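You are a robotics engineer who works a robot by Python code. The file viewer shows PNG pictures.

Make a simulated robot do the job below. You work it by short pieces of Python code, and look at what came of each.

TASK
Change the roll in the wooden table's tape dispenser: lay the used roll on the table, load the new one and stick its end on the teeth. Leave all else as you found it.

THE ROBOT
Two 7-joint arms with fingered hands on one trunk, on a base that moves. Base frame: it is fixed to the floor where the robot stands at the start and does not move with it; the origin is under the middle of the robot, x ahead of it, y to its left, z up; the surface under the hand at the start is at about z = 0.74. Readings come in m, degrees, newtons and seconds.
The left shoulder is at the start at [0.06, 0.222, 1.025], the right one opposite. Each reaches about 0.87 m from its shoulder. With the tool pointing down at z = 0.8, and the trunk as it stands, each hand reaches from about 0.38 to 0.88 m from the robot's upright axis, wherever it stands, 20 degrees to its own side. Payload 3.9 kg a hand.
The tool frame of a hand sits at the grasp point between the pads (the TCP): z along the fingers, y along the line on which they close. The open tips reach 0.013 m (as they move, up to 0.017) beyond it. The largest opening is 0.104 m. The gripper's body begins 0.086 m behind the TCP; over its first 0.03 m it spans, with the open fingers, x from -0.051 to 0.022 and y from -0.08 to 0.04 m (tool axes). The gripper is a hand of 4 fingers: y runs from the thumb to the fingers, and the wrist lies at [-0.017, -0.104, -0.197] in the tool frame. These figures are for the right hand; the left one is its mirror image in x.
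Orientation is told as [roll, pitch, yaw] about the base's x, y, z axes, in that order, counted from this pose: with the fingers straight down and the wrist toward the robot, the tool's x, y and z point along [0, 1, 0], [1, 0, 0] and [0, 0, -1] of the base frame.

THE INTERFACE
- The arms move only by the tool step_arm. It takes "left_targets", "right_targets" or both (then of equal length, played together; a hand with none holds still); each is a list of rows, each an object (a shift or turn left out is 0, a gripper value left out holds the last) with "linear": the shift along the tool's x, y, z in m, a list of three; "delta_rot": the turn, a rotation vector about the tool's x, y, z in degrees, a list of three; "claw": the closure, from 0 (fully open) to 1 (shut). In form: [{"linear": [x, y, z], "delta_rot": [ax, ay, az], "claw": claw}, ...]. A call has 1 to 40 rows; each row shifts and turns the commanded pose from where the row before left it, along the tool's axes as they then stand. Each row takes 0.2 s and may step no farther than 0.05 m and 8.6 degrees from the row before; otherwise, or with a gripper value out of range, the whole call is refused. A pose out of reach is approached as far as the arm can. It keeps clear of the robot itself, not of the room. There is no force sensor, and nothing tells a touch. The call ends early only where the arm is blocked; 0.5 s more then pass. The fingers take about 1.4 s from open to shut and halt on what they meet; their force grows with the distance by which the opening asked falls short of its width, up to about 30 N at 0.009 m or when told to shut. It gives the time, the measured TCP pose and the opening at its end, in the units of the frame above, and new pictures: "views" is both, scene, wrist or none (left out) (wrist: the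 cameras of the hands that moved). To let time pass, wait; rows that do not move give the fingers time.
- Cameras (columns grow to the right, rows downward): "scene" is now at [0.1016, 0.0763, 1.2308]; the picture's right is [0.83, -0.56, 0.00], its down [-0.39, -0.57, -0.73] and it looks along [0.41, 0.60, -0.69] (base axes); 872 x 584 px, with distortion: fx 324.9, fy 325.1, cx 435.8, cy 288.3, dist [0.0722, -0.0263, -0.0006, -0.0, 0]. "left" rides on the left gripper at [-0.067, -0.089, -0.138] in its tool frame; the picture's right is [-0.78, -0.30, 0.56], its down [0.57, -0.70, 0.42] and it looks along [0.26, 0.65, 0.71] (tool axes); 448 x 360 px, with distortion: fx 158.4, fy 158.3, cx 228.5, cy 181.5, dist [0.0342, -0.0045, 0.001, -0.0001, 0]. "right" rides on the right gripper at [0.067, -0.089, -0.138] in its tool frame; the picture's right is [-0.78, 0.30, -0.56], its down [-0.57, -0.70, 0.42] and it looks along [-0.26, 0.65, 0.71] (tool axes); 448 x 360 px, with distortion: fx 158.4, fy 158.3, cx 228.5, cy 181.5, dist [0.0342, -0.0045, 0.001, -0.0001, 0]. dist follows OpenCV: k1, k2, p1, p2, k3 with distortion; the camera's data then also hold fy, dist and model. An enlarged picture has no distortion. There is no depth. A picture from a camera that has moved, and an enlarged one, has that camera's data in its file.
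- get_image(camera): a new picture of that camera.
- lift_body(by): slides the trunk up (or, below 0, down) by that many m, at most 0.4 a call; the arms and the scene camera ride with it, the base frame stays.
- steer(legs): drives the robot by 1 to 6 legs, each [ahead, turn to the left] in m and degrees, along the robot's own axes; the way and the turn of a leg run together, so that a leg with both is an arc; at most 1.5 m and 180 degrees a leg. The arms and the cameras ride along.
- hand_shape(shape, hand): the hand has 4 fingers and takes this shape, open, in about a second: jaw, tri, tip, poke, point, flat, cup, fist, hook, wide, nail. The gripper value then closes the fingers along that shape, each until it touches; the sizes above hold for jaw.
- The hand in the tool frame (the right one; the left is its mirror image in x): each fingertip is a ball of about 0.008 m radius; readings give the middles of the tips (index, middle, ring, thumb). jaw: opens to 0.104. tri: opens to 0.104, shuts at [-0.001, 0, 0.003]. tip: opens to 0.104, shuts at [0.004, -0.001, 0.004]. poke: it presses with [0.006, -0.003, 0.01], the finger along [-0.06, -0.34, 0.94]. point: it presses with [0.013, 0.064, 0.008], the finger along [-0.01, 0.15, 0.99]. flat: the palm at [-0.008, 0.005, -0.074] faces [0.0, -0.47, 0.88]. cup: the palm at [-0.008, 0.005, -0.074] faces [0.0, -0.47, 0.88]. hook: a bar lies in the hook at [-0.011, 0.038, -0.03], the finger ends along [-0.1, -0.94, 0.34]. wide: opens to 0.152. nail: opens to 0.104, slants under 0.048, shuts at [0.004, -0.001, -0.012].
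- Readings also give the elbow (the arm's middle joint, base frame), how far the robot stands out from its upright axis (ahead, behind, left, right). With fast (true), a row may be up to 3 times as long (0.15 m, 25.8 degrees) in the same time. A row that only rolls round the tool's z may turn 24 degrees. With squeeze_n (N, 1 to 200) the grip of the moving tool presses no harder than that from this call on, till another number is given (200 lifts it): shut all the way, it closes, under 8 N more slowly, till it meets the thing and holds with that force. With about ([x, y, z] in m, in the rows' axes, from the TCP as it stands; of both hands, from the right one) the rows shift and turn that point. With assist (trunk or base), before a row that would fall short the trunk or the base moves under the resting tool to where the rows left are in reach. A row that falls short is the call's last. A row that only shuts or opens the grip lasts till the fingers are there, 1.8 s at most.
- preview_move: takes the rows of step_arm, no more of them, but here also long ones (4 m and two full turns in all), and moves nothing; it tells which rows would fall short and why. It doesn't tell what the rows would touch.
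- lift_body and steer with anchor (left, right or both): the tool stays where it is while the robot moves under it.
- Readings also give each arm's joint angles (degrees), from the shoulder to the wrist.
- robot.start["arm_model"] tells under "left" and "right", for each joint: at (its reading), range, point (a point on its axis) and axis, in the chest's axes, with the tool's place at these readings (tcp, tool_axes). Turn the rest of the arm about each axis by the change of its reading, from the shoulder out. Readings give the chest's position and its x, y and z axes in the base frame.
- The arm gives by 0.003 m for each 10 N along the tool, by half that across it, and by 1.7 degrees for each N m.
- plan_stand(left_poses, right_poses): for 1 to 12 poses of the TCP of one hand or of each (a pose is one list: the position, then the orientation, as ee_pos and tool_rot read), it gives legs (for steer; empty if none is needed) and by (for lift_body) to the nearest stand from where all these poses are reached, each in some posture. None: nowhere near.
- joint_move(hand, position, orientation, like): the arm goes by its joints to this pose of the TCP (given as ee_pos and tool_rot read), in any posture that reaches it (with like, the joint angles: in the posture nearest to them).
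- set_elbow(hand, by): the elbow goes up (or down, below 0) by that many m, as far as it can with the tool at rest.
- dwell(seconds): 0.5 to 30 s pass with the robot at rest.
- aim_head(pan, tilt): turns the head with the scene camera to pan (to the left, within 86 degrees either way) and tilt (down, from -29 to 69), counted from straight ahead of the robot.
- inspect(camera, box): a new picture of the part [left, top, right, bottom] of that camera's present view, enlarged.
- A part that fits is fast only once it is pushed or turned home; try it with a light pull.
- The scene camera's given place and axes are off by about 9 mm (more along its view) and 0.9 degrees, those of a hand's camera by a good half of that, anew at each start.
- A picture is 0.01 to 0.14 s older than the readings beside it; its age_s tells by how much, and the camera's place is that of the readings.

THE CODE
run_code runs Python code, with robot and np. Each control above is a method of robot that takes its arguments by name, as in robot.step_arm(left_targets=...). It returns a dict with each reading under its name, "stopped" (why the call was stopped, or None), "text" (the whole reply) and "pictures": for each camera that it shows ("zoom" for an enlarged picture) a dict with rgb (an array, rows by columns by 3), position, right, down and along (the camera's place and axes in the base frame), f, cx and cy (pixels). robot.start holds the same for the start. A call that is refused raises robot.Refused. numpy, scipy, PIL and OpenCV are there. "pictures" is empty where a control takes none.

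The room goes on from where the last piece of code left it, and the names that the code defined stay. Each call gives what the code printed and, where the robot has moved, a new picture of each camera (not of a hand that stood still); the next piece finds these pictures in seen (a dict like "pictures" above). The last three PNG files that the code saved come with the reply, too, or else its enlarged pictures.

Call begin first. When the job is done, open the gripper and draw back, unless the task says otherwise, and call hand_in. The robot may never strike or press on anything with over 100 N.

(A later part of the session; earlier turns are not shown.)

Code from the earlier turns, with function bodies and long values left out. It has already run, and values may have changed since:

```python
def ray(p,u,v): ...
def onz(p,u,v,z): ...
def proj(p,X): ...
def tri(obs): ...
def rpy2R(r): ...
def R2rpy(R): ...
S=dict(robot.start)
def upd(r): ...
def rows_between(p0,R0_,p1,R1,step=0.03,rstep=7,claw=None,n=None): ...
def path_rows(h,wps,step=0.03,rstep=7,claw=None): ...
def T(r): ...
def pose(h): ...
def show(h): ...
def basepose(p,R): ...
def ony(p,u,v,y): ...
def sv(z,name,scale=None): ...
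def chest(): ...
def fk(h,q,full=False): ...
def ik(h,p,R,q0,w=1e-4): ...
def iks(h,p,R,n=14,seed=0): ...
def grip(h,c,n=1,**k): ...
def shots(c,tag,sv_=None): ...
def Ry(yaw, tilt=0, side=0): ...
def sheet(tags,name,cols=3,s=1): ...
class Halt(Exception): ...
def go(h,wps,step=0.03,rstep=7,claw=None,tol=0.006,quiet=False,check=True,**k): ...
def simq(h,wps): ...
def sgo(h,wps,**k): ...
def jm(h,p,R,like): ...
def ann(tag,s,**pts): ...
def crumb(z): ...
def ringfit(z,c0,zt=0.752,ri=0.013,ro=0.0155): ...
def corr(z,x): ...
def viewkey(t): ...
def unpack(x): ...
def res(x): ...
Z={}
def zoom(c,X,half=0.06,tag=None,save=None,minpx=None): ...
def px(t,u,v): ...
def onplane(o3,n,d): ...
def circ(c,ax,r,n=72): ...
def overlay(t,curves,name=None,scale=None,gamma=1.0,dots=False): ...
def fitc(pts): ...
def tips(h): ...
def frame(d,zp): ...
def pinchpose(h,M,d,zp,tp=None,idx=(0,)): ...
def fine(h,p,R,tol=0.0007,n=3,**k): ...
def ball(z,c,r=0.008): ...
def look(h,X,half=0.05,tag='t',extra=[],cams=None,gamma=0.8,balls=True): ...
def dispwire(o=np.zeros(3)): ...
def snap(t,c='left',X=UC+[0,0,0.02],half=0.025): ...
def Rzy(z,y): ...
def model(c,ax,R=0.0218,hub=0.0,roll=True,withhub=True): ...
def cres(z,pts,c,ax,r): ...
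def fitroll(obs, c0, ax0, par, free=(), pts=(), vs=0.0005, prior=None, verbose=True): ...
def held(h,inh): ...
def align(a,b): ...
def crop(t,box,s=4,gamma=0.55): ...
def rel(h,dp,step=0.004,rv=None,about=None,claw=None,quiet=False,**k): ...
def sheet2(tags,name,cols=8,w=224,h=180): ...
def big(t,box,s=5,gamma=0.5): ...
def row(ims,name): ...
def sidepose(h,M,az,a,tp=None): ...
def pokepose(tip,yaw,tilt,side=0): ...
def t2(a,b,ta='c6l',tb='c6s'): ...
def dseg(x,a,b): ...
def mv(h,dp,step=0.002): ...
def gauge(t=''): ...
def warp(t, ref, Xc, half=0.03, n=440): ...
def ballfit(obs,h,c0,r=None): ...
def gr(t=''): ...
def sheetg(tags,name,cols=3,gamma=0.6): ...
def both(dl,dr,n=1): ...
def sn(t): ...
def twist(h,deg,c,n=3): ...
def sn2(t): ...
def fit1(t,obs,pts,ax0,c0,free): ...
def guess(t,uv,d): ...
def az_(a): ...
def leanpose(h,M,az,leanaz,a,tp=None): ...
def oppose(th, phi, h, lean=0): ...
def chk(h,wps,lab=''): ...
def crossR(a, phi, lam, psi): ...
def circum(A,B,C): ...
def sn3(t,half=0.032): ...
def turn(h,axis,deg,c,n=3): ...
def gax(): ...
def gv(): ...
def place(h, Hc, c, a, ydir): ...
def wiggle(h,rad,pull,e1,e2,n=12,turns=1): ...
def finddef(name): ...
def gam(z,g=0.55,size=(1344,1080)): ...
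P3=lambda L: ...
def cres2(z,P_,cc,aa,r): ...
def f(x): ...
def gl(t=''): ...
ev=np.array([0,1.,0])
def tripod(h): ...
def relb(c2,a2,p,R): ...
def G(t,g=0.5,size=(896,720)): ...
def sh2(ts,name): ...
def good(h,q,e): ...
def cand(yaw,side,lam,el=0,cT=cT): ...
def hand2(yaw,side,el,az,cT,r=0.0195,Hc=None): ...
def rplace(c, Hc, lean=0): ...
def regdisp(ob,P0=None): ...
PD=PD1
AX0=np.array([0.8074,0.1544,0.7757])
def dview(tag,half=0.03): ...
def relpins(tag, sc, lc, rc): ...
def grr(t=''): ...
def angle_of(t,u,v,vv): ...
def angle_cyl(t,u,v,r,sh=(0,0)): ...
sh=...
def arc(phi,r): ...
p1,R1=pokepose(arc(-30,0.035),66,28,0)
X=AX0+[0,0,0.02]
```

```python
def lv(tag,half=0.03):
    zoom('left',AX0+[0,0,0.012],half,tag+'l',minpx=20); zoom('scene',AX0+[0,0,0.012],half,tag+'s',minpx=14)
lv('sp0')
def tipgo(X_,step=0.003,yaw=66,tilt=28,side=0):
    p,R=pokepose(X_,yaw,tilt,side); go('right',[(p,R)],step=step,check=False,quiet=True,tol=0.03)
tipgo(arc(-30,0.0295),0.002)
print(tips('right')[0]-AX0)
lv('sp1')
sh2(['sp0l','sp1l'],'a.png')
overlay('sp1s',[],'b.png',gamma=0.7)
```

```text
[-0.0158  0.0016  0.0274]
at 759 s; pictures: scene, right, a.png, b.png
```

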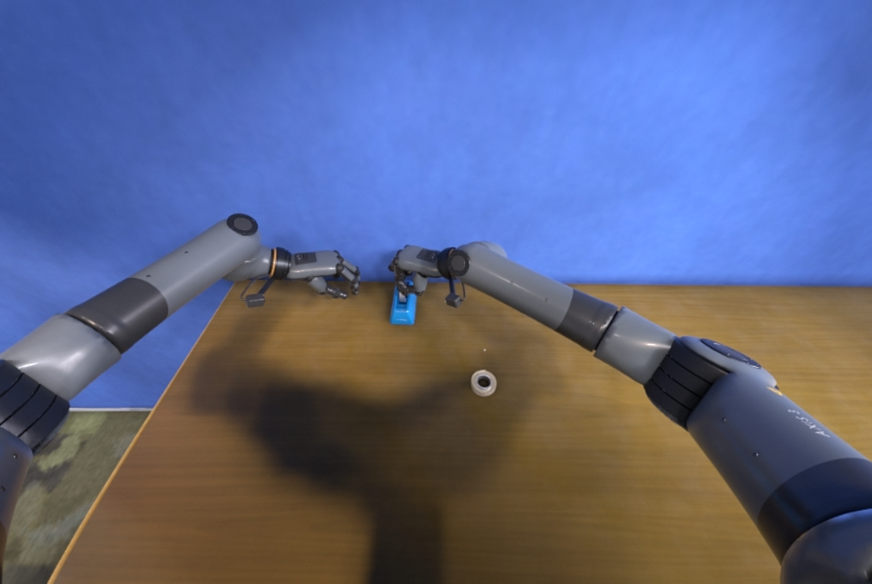

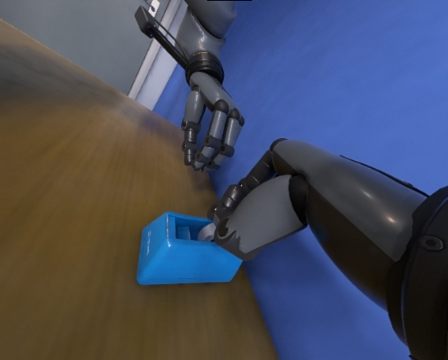

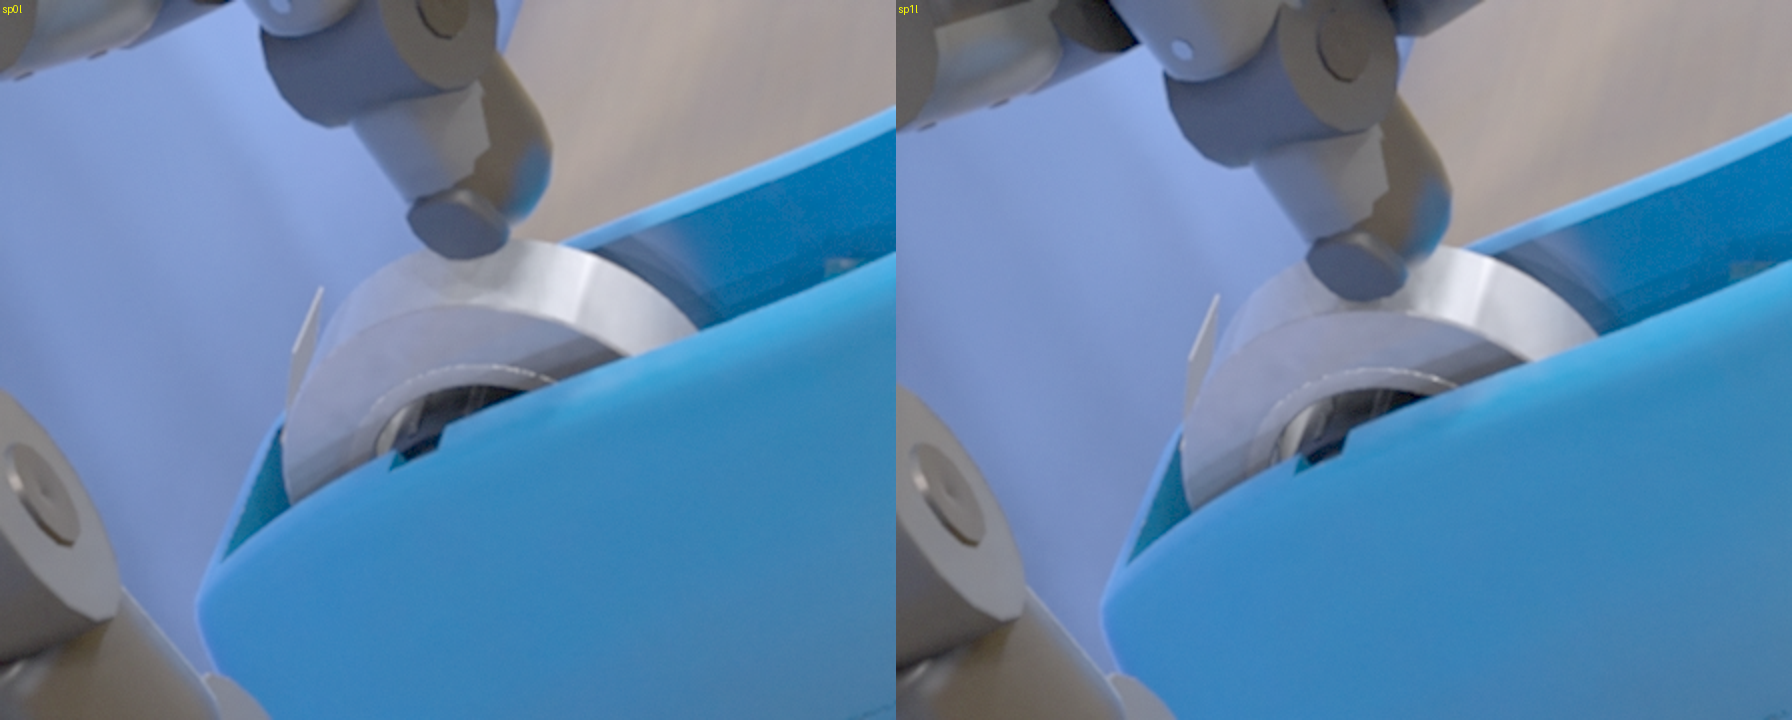

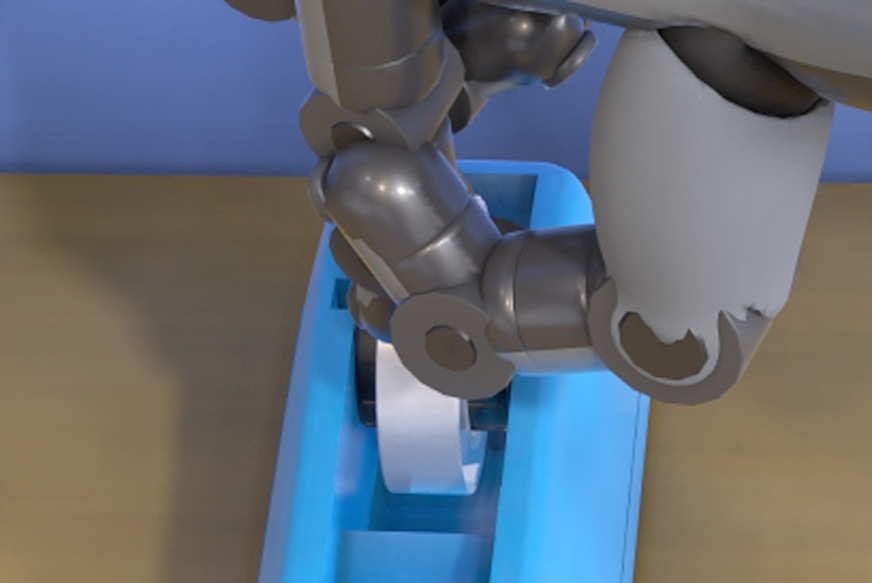

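```python
def stroke(a0,a1,r,n):
    p,R=pose('right'); ph=np.linspace(a0,a1,n+1); rows=[]
    for i in range(n):
        d=arc(ph[i+1],r)-arc(ph[i],r); rows.append({'linear':list(map(float,R.T@d))})
    r_=upd(robot.step_arm(right_targets=rows)); 
    q=tips('right')[0]-AX0; print('tip',q*1e3,'r',np.hypot(q[0],q[2])*1e3,'phi',np.degrees(np.arctan2(q[0],q[2])),r_.get('stopped'))
rel('right',[0.0004,0,-0.0007],quiet=True)
stroke(-30,-15,0.030,5)
lv('sp2')
sh2(['sp1l','sp2l'],'a.png')
```

```text
tip [-4.947   5.5923 29.4926] r 29.904643249130583 phi -9.521932012617984 None
at 761 s; pictures: scene, right, a.png
```

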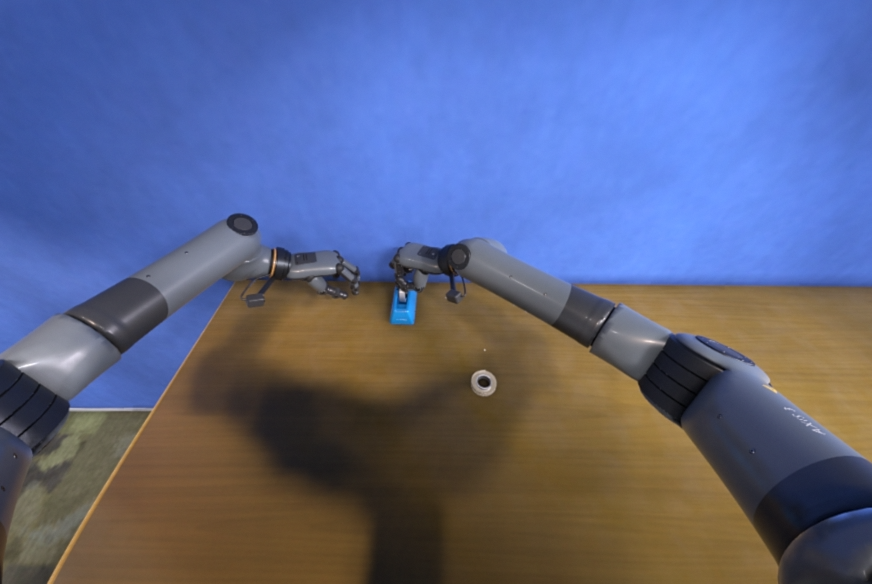

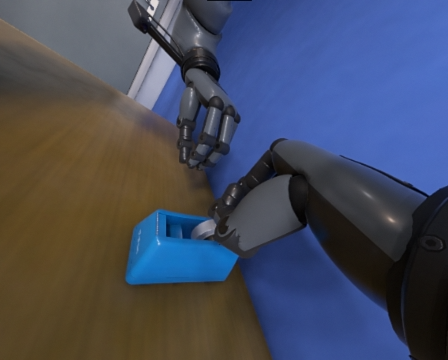

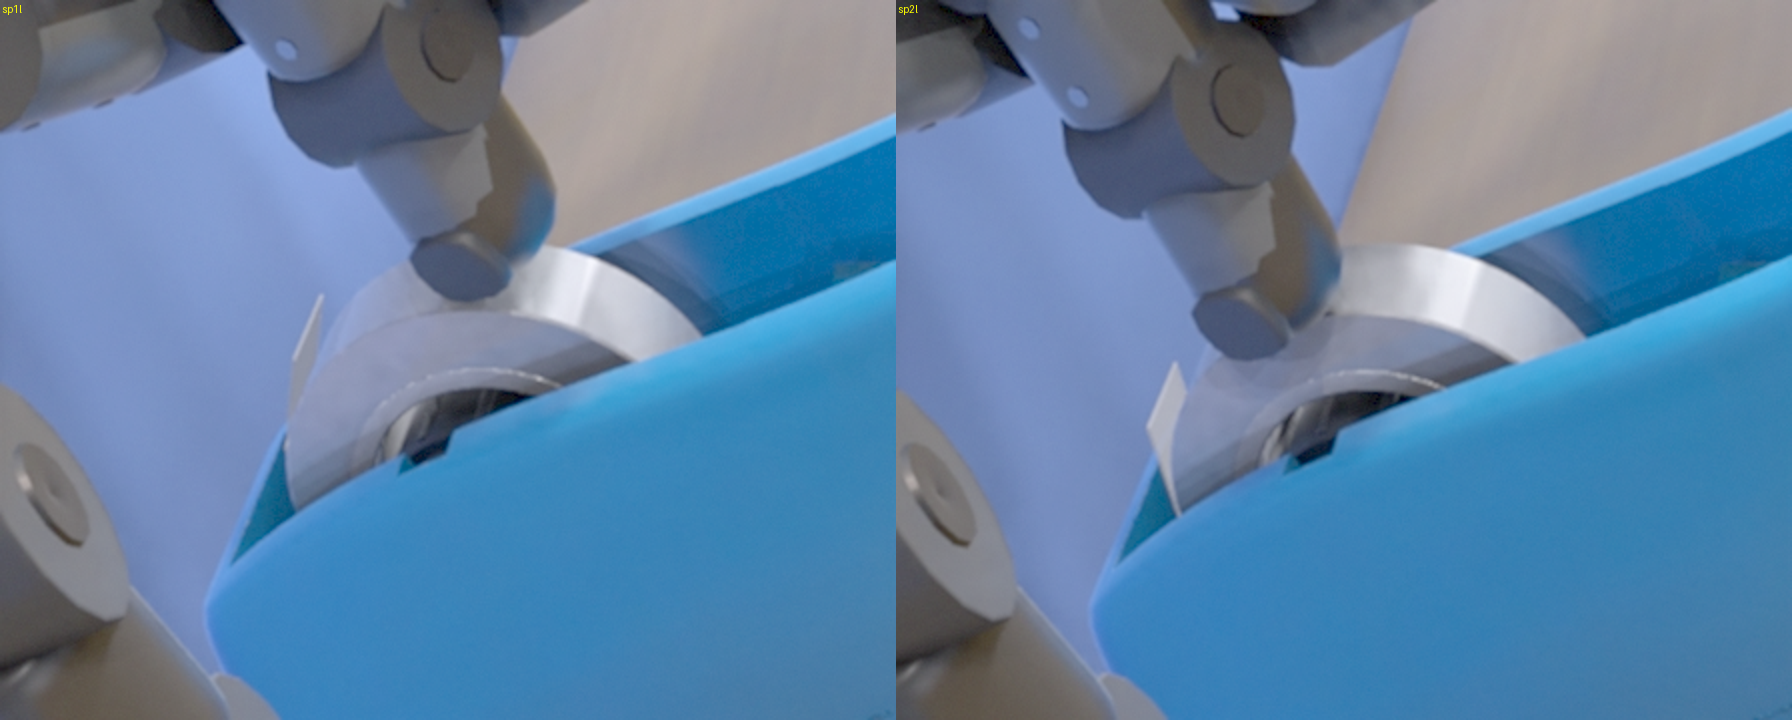

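```python
rel('right',[0,0,0.006],quiet=True)
q=tips('right')[0]-AX0; print(q*1e3)
lv('sp3')
print('tab tip', angle_cyl('sp1l',321,294,0.0262), )
sh2(['sp2l','sp3l'],'a.png'); overlay('sp3s',[],'b.png',gamma=0.6)
```

```text
[-6.3852  2.5981 33.6373]
tab tip (20.0, -2.9)
at 762 s; pictures: scene, right, a.png, b.png
```

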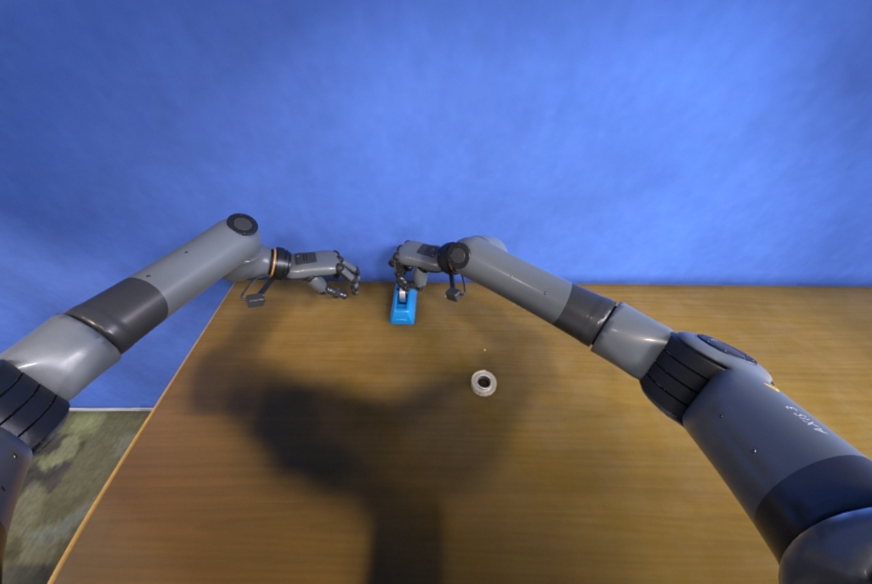

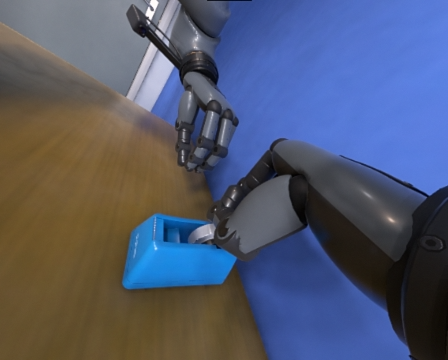

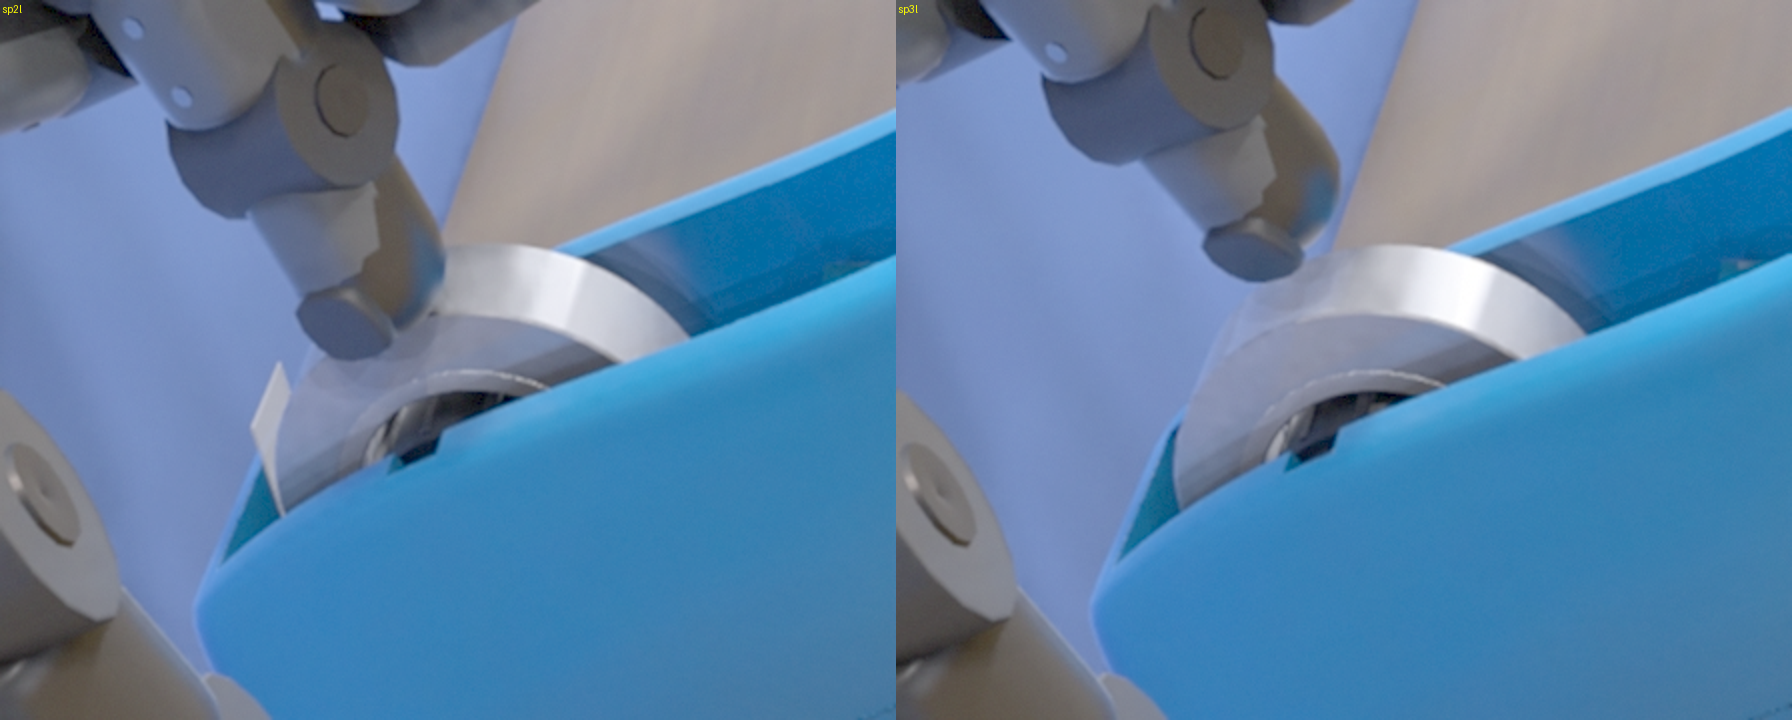

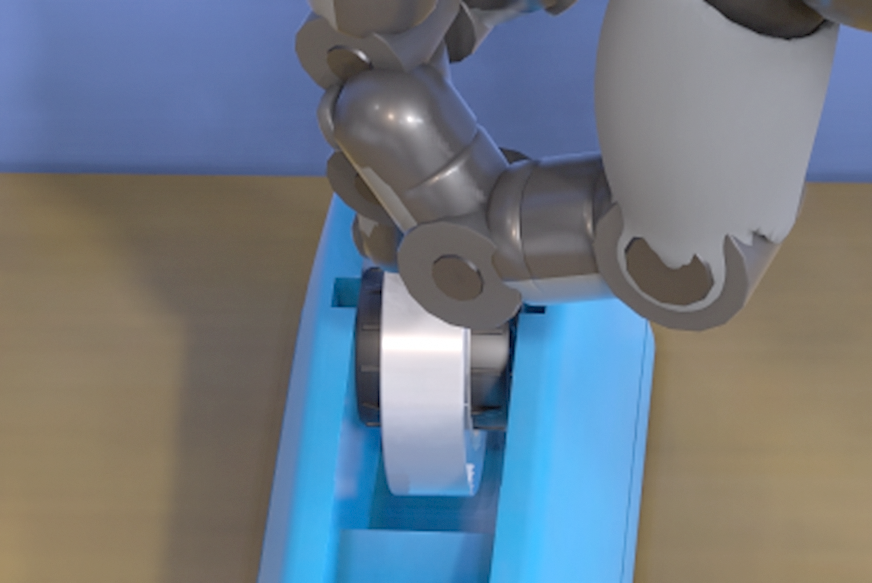

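```python
rel('right',[0,0,0.02],step=0.01,quiet=True)
zoom('scene',AX0+[0,0,0.005],0.022,'sq0',minpx=12)
upd(robot.dwell(seconds=1.0))
zoom('scene',AX0+[0,0,0.005],0.022,'sq1',minpx=12)
zoom('left',AX0+[0,0,0.012],0.022,'sq1l',minpx=20)
overlay('sq0',[],'a.png',gamma=0.5); overlay('sq1',[],'b.png',gamma=0.5); overlay('sq1l',[],'c.png',gamma=0.5)
```

```text
at 764 s; pictures: scene, right, a.png, b.png, c.png
```

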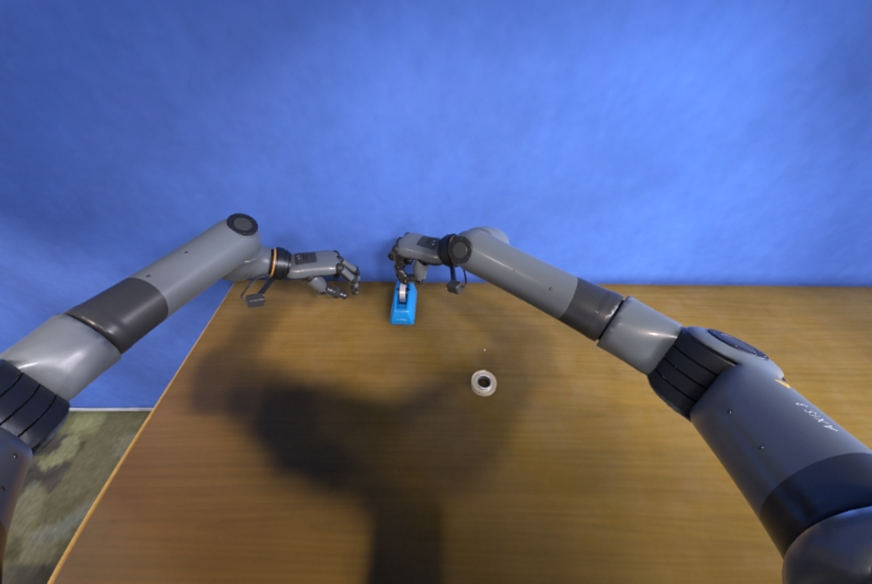

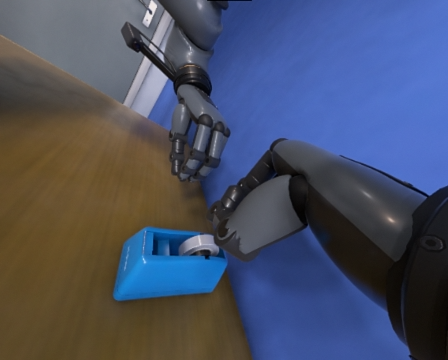

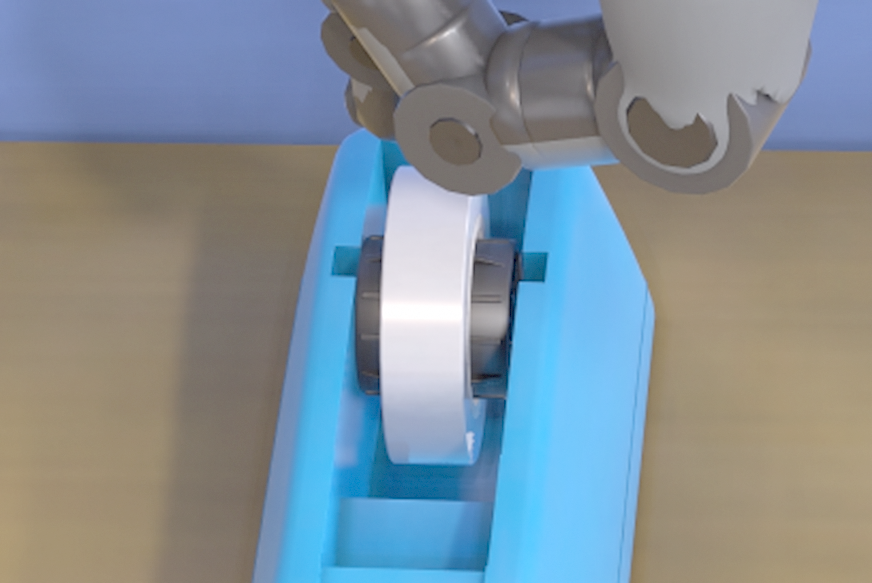

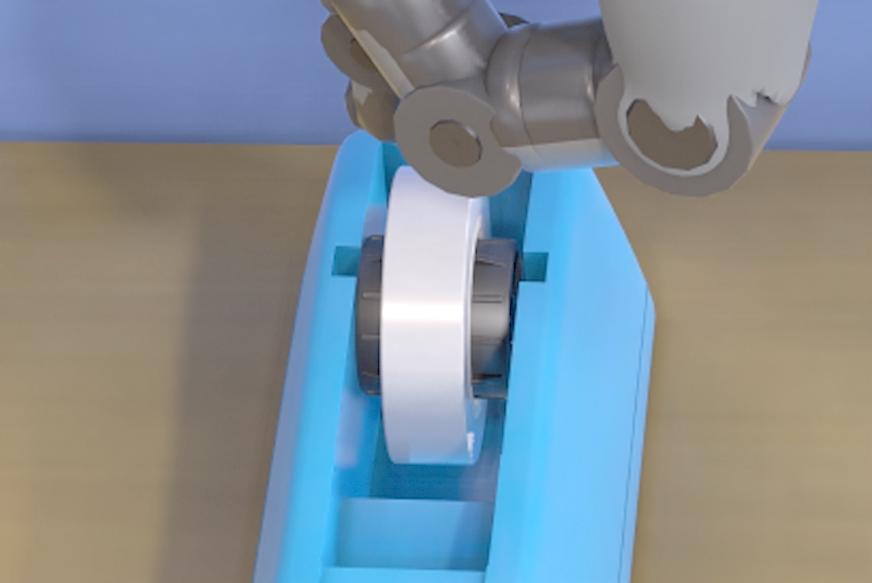

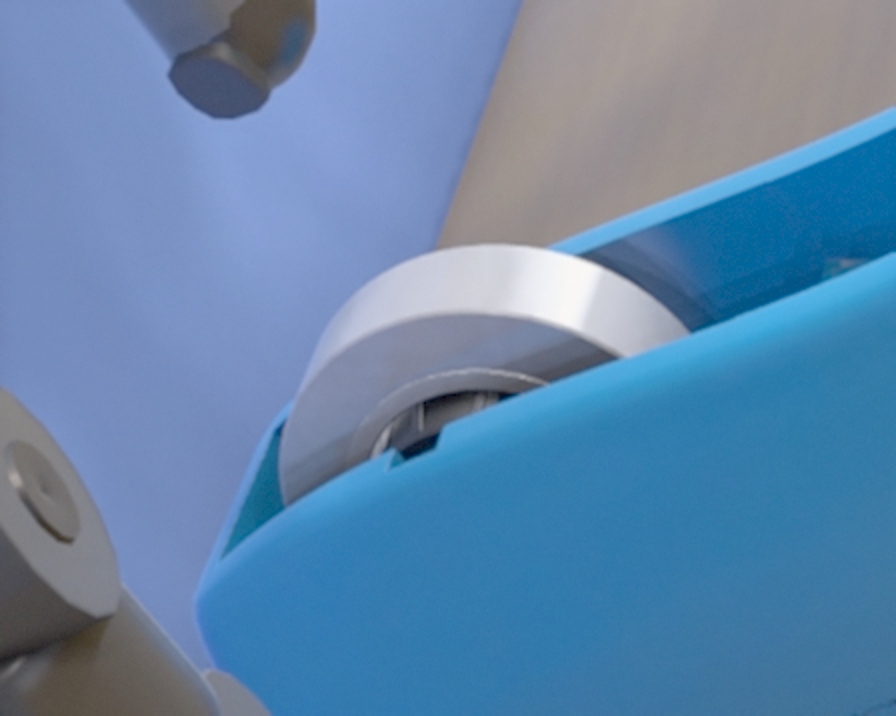

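```python
for y in (260,297,338,378): print(y,angle_cyl('sq1',490,y,0.0118))
print([k for k in Z.keys()][-40:])
zoom('right',AX0+[0,0,0.005],0.025,'sq1r',minpx=20)
overlay('sq1r',[],'a.png',gamma=0.5)
zoom('scene',AX0+[0,-0.008,0.005],0.01,'sq2',minpx=8); overlay('sq2',[],'b.png',gamma=0.45)
```

```text
260 (7.7, -6.7)
297 (-25.2, -7.1)
338 (-54.8, -7.2)
378 (-87.6, -7.0)
['e2r', 'e2l', 'e3r', 'e3l', 'e3s', 'e4r', 'e4l', 'e5r', 'e5l', 'e6l', 'e7r', 'e7l', 'e8r', 'e8l', 'e9r', 'e9l', 'h5_r', 'h5_l', 'h5_s', 'h6_r', 'h6_l', 'h6_s', 'l0s', 'l1s', 'l2s', 'l4s', 'l4l', 'l4r', 'm0s', 'sp0l', 'sp0s', 'sp1l', 'sp1s', 'sp2l', 'sp2s', 'sp3l', 'sp3s', 'sq0', 'sq1', 'sq1l']
at 764 s; pictures: a.png, b.png
```

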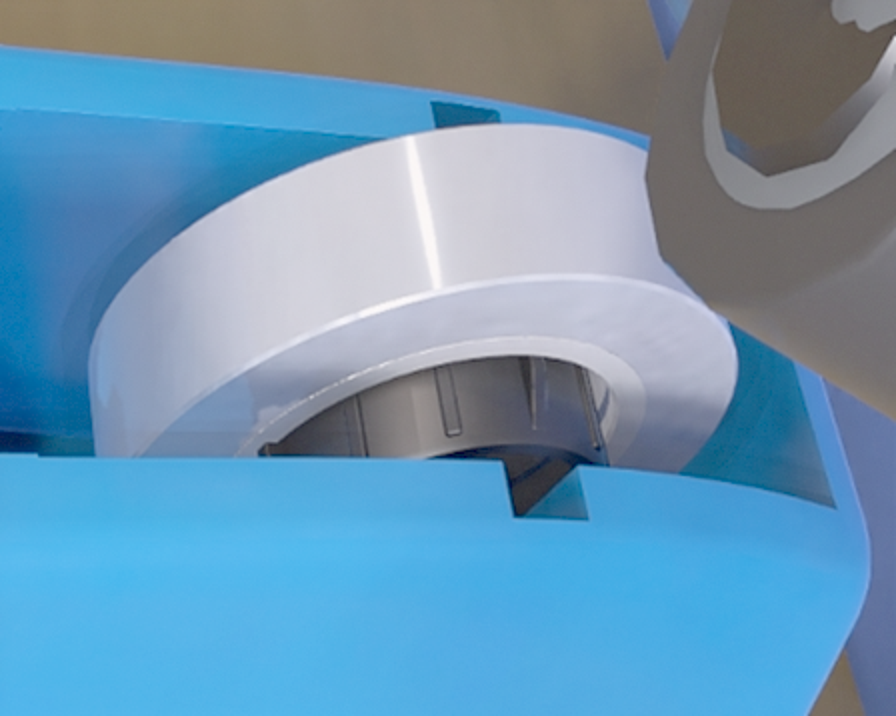

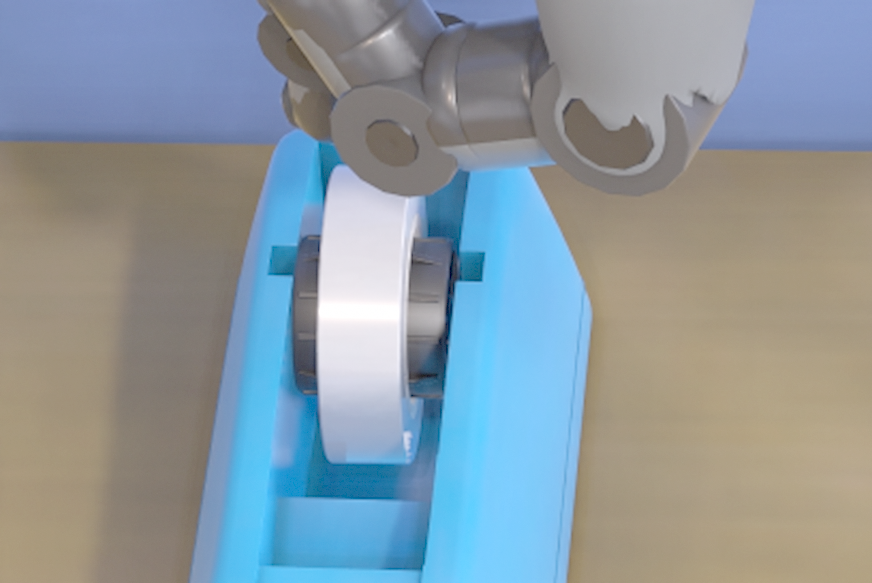

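```python
print(Z['sq1r']['position'],Z['sq1l']['position'])
rel('right',[0.01,0.03,0.07],step=0.02,quiet=True)
z=zoom('right',AX0+[0.01,0,0.005],0.03,'sq3r',minpx=20); print(z['position'])
overlay('sq3r',[([AX0+[0.026*np.sin(np.radians(a)),v_,0.026*np.cos(np.radians(a))] for v_ in(-0.005,0.007)],(255,255,0)) for a in (83,)],'a.png',gamma=0.5)
```

```text
[0.6921 0.0651 0.916 ] [0.6765 0.3883 0.8878]
[0.7019 0.0952 0.9853]
at 765 s; pictures: scene, right, a.png
```

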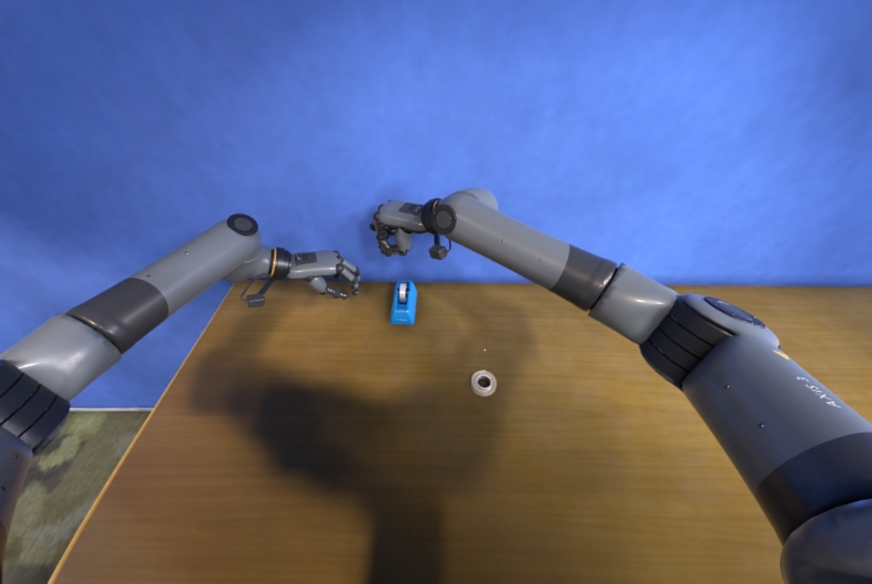

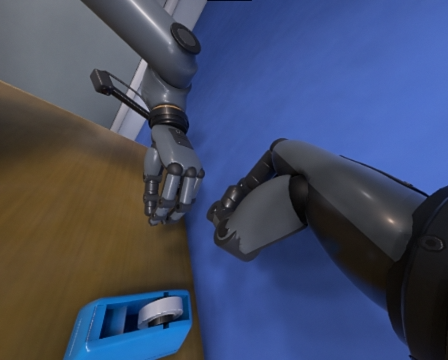

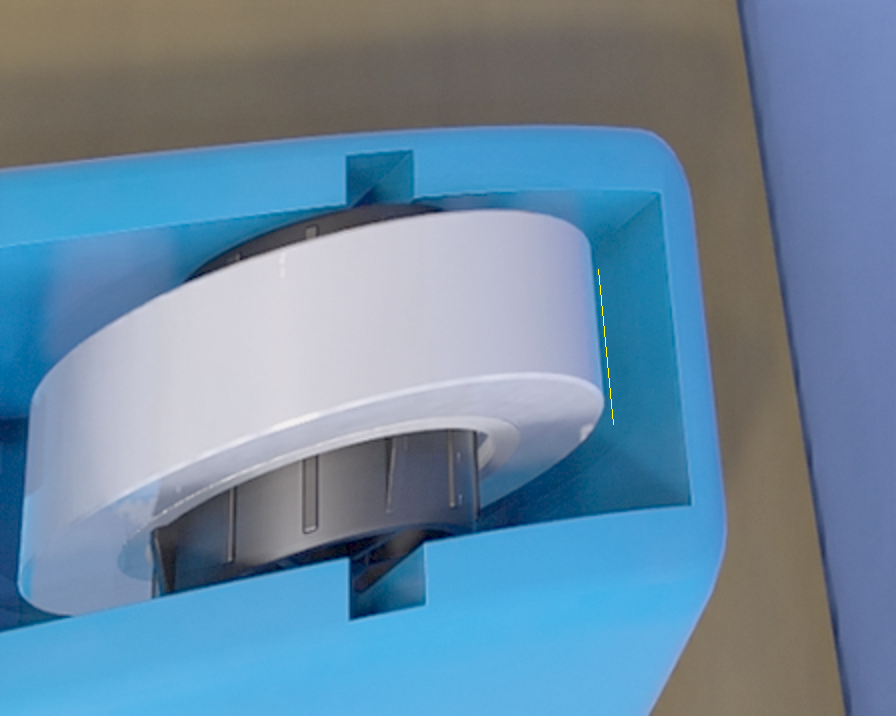

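```python
go('right',[(np.array([0.815,0.20,0.93]),Ry(72,12))],step=0.02)
z=zoom('right',AX0+[0.01,0,0.0],0.028,'sq4r',minpx=14); print(z['position'])
overlay('sq4r',[([AX0+[0.026*np.sin(np.radians(a)),v_,0.026*np.cos(np.radians(a))] for v_ in(-0.005,0.007)],(255,255,0)) for a in (83,)],'a.png',gamma=0.5)
```

```text
right pos [0.8137 0.2007 0.9294] rpy [  0.1 -12.   71.8] gap 0.0 q [74.6, 24.3, -57.0, 67.9, 90.5, -51.2, -22.9] elbow [ 0.5158 -0.1659  1.083 ] t 766.5
[0.7162 0.1157 1.0453]
at 767 s; pictures: scene, right, a.png
```

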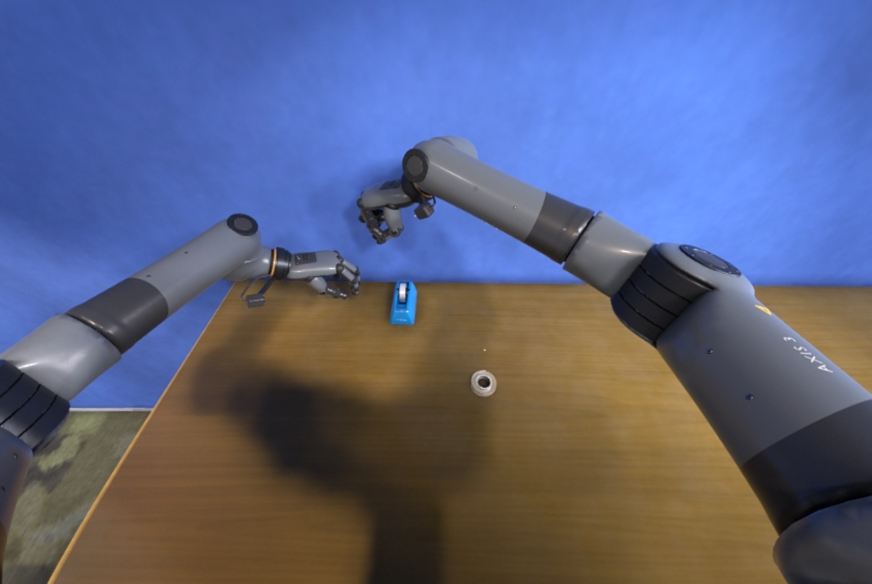

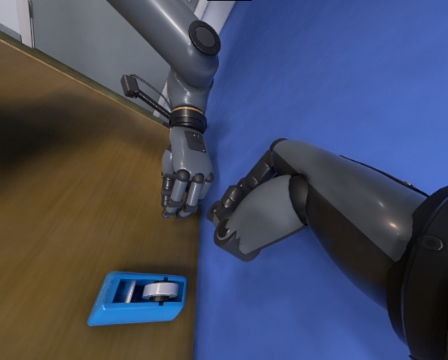

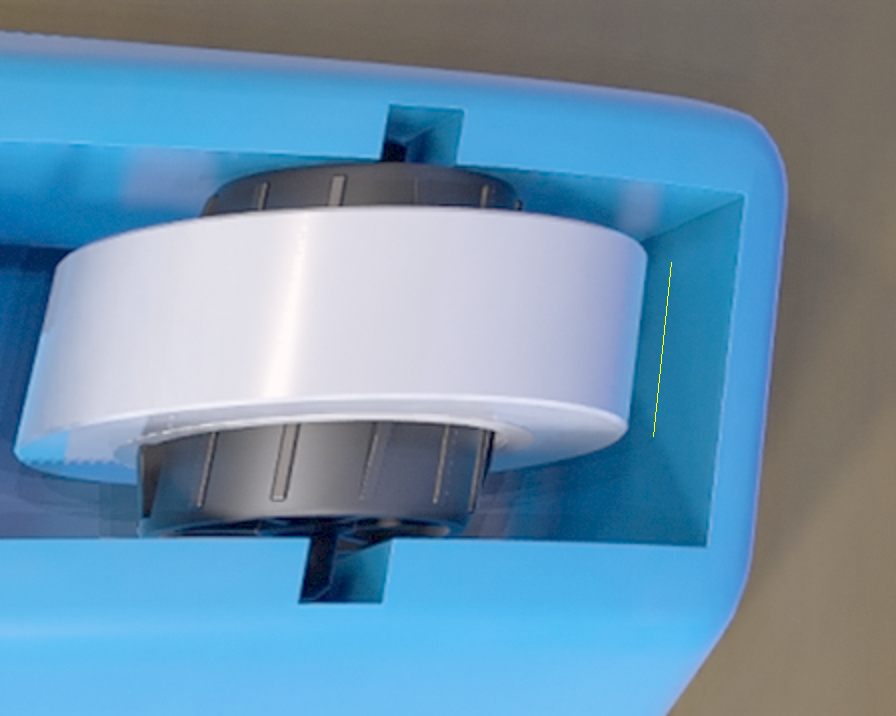

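```python
go('left',[(np.array([0.75,0.33,0.81]),Ry(-65,30))],step=0.02)
go('right',[(np.array([0.74,0.14,0.90]),Ry(78,28))],step=0.02)
upd(robot.hand_shape(shape='flat',hand='right')); S['right_shape']='flat'
print(S['right_fingertips'])
p,R=pose('right'); PALM=np.array([-0.008,0.005,-0.074]); PNn=np.array([0,-0.47,0.88]); PNn/=np.linalg.norm(PNn)
print('palm',p+R@PALM,'n',R@PNn,'tips',tips('right'))
zoom('left',p+R@PALM,0.09,'pl0'); zoom('scene',p+R@PALM,0.09,'pl0s')
pp=p+R@PALM
cv=[([pp],(255,255,0))]+[([t_],(255,0,0)) for t_ in tips('right')]
overlay('pl0',cv,'a.png',gamma=0.7); overlay('pl0s',cv,'b.png',gamma=0.7)
```

```text
left pos [0.7486 0.3316 0.8103] rpy [  0.5 -30.2 -65.3] gap 0.0097 q [29.4, 62.2, -31.2, 81.9, 132.0, -52.3, -76.8] elbow [0.3434 0.5401 1.0162] t 768.0
right pos [0.7411 0.139  0.8986] rpy [ -0.3 -28.2  78.3] gap 0.0 q [52.0, 41.4, -48.0, 95.4, 99.9, -41.4, -37.6] elbow [ 0.4534 -0.2786  1.016 ] t 769.7
[[0.0156, 0.0912, -0.0189], [-0.0107, 0.0987, -0.0125], [-0.0388, 0.089, -0.0153], [0.0454, 0.0533, -0.0454]]
palm [0.7428 0.1087 0.9673] n [ 0.003  -0.0007 -1.    ] tips [[0.7406 0.2134 0.9592]
 [0.7683 0.2175 0.9571]
 [0.7938 0.202  0.9551]
 [0.702  0.1746 0.9646]]
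at 771 s; pictures: scene, right, left, a.png, b.png
```

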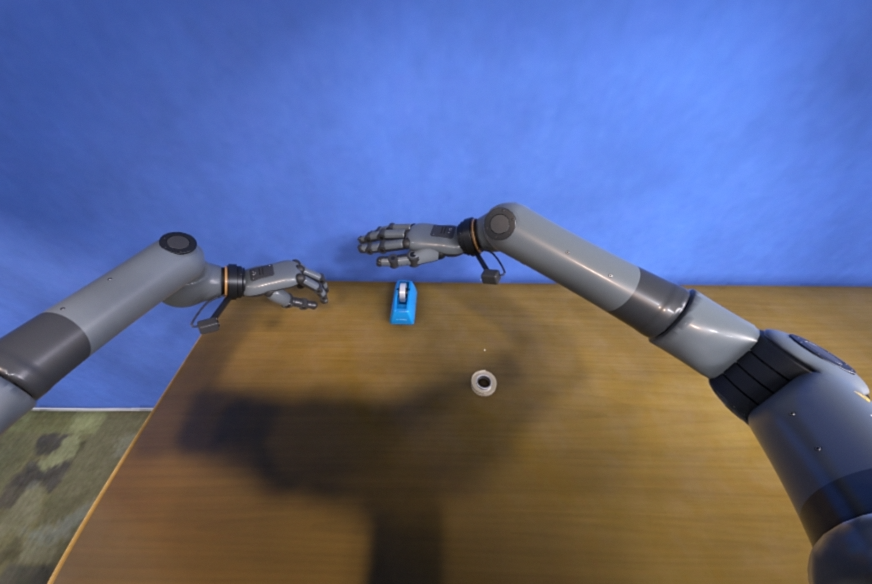

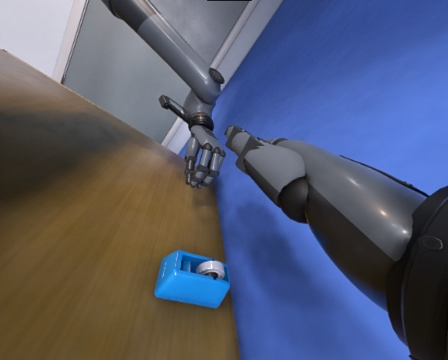

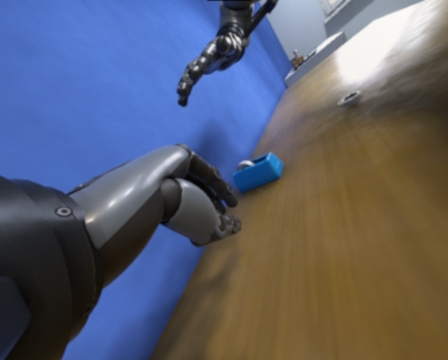

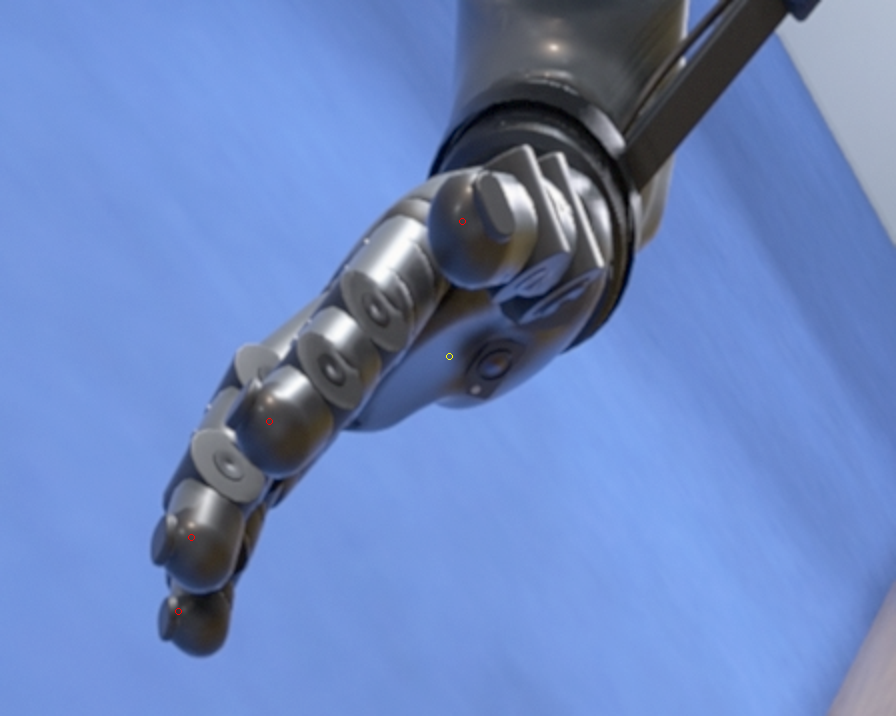

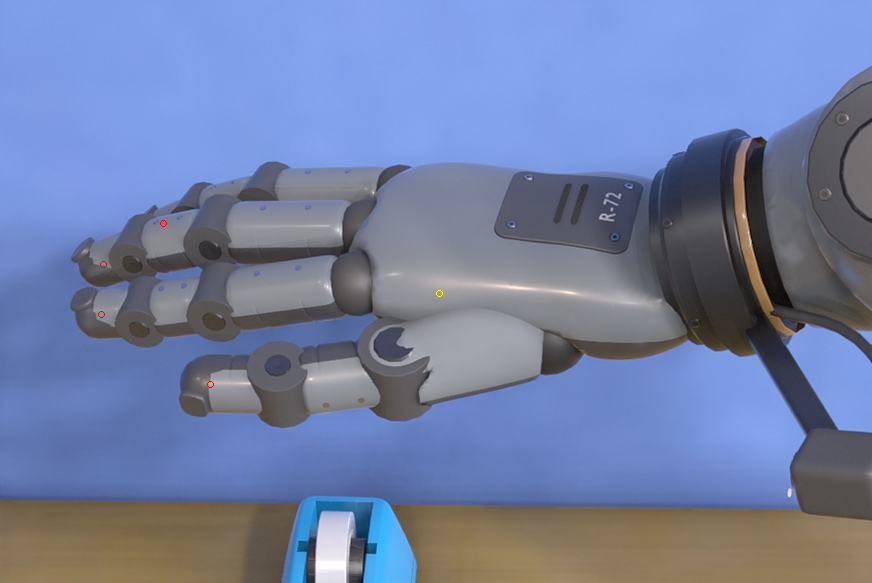

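```python
RF=Ry(78,28)
def fpose(X_,R=None,i=1):
    R=RF if R is None else R
    return np.array(X_)-R@np.array(S['right_fingertips'][i]),R
p,R=fpose(arc(0,0.08)); go('right',[(p,R)],step=0.02)
go('left',[(np.array([0.775,0.29,0.80]),Ry(-62,32))],step=0.02)
p,R=fpose(arc(22,0.036)); fine('right',p,R,step=0.01)
print((tips('right')-AX0)*1e3)
def lk(tag,half=0.03):
    for c,nm in (('left','a.png'),('scene','b.png'),('right','c.png')):
        z=zoom(c,AX0+[0,0,0.018],half,tag+c[0],minpx=12); tp=tips('right')
        overlay(z,[(ball(z,tp[1]),(255,255,0))]+[(circ(arc(0,0)+s*0.006*ev,ev,0.0222),(255,0,0)) for s in(-1,1)],nm,gamma=0.6)
lk('fs0')
```

```text
right pos [0.7808 0.078  0.8004] rpy [ -0.2 -28.2  78.3] gap 0.0956 q [46.1, 34.8, -42.5, 75.1, 109.2, -49.2, -63.1] elbow [ 0.4468 -0.2553  0.977 ] t 772.6
left pos [0.7755 0.2881 0.7989] rpy [ -0.2 -32.  -62.1] gap 0.0097 q [32.9, 56.8, -34.9, 80.4, 129.1, -45.7, -74.1] elbow [0.3667 0.5222 1.0018] t 773.7
right pos [0.793  0.0734 0.741 ] rpy [  0.1 -28.2  77.6] gap 0.0956 q [46.6, 27.5, -41.3, 60.1, 111.7, -51.3, -74.9] elbow [ 0.4517 -0.2224  0.9661] t 776.7
[[-15.7273  -5.8717  31.972 ]
 [ 14.2131  -0.975   31.8006]
 [ 40.207  -16.4425  32.4235]
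 [-48.8318 -44.3818  32.2096]]
at 777 s; pictures: scene, right, left, a.png, b.png, c.png
```

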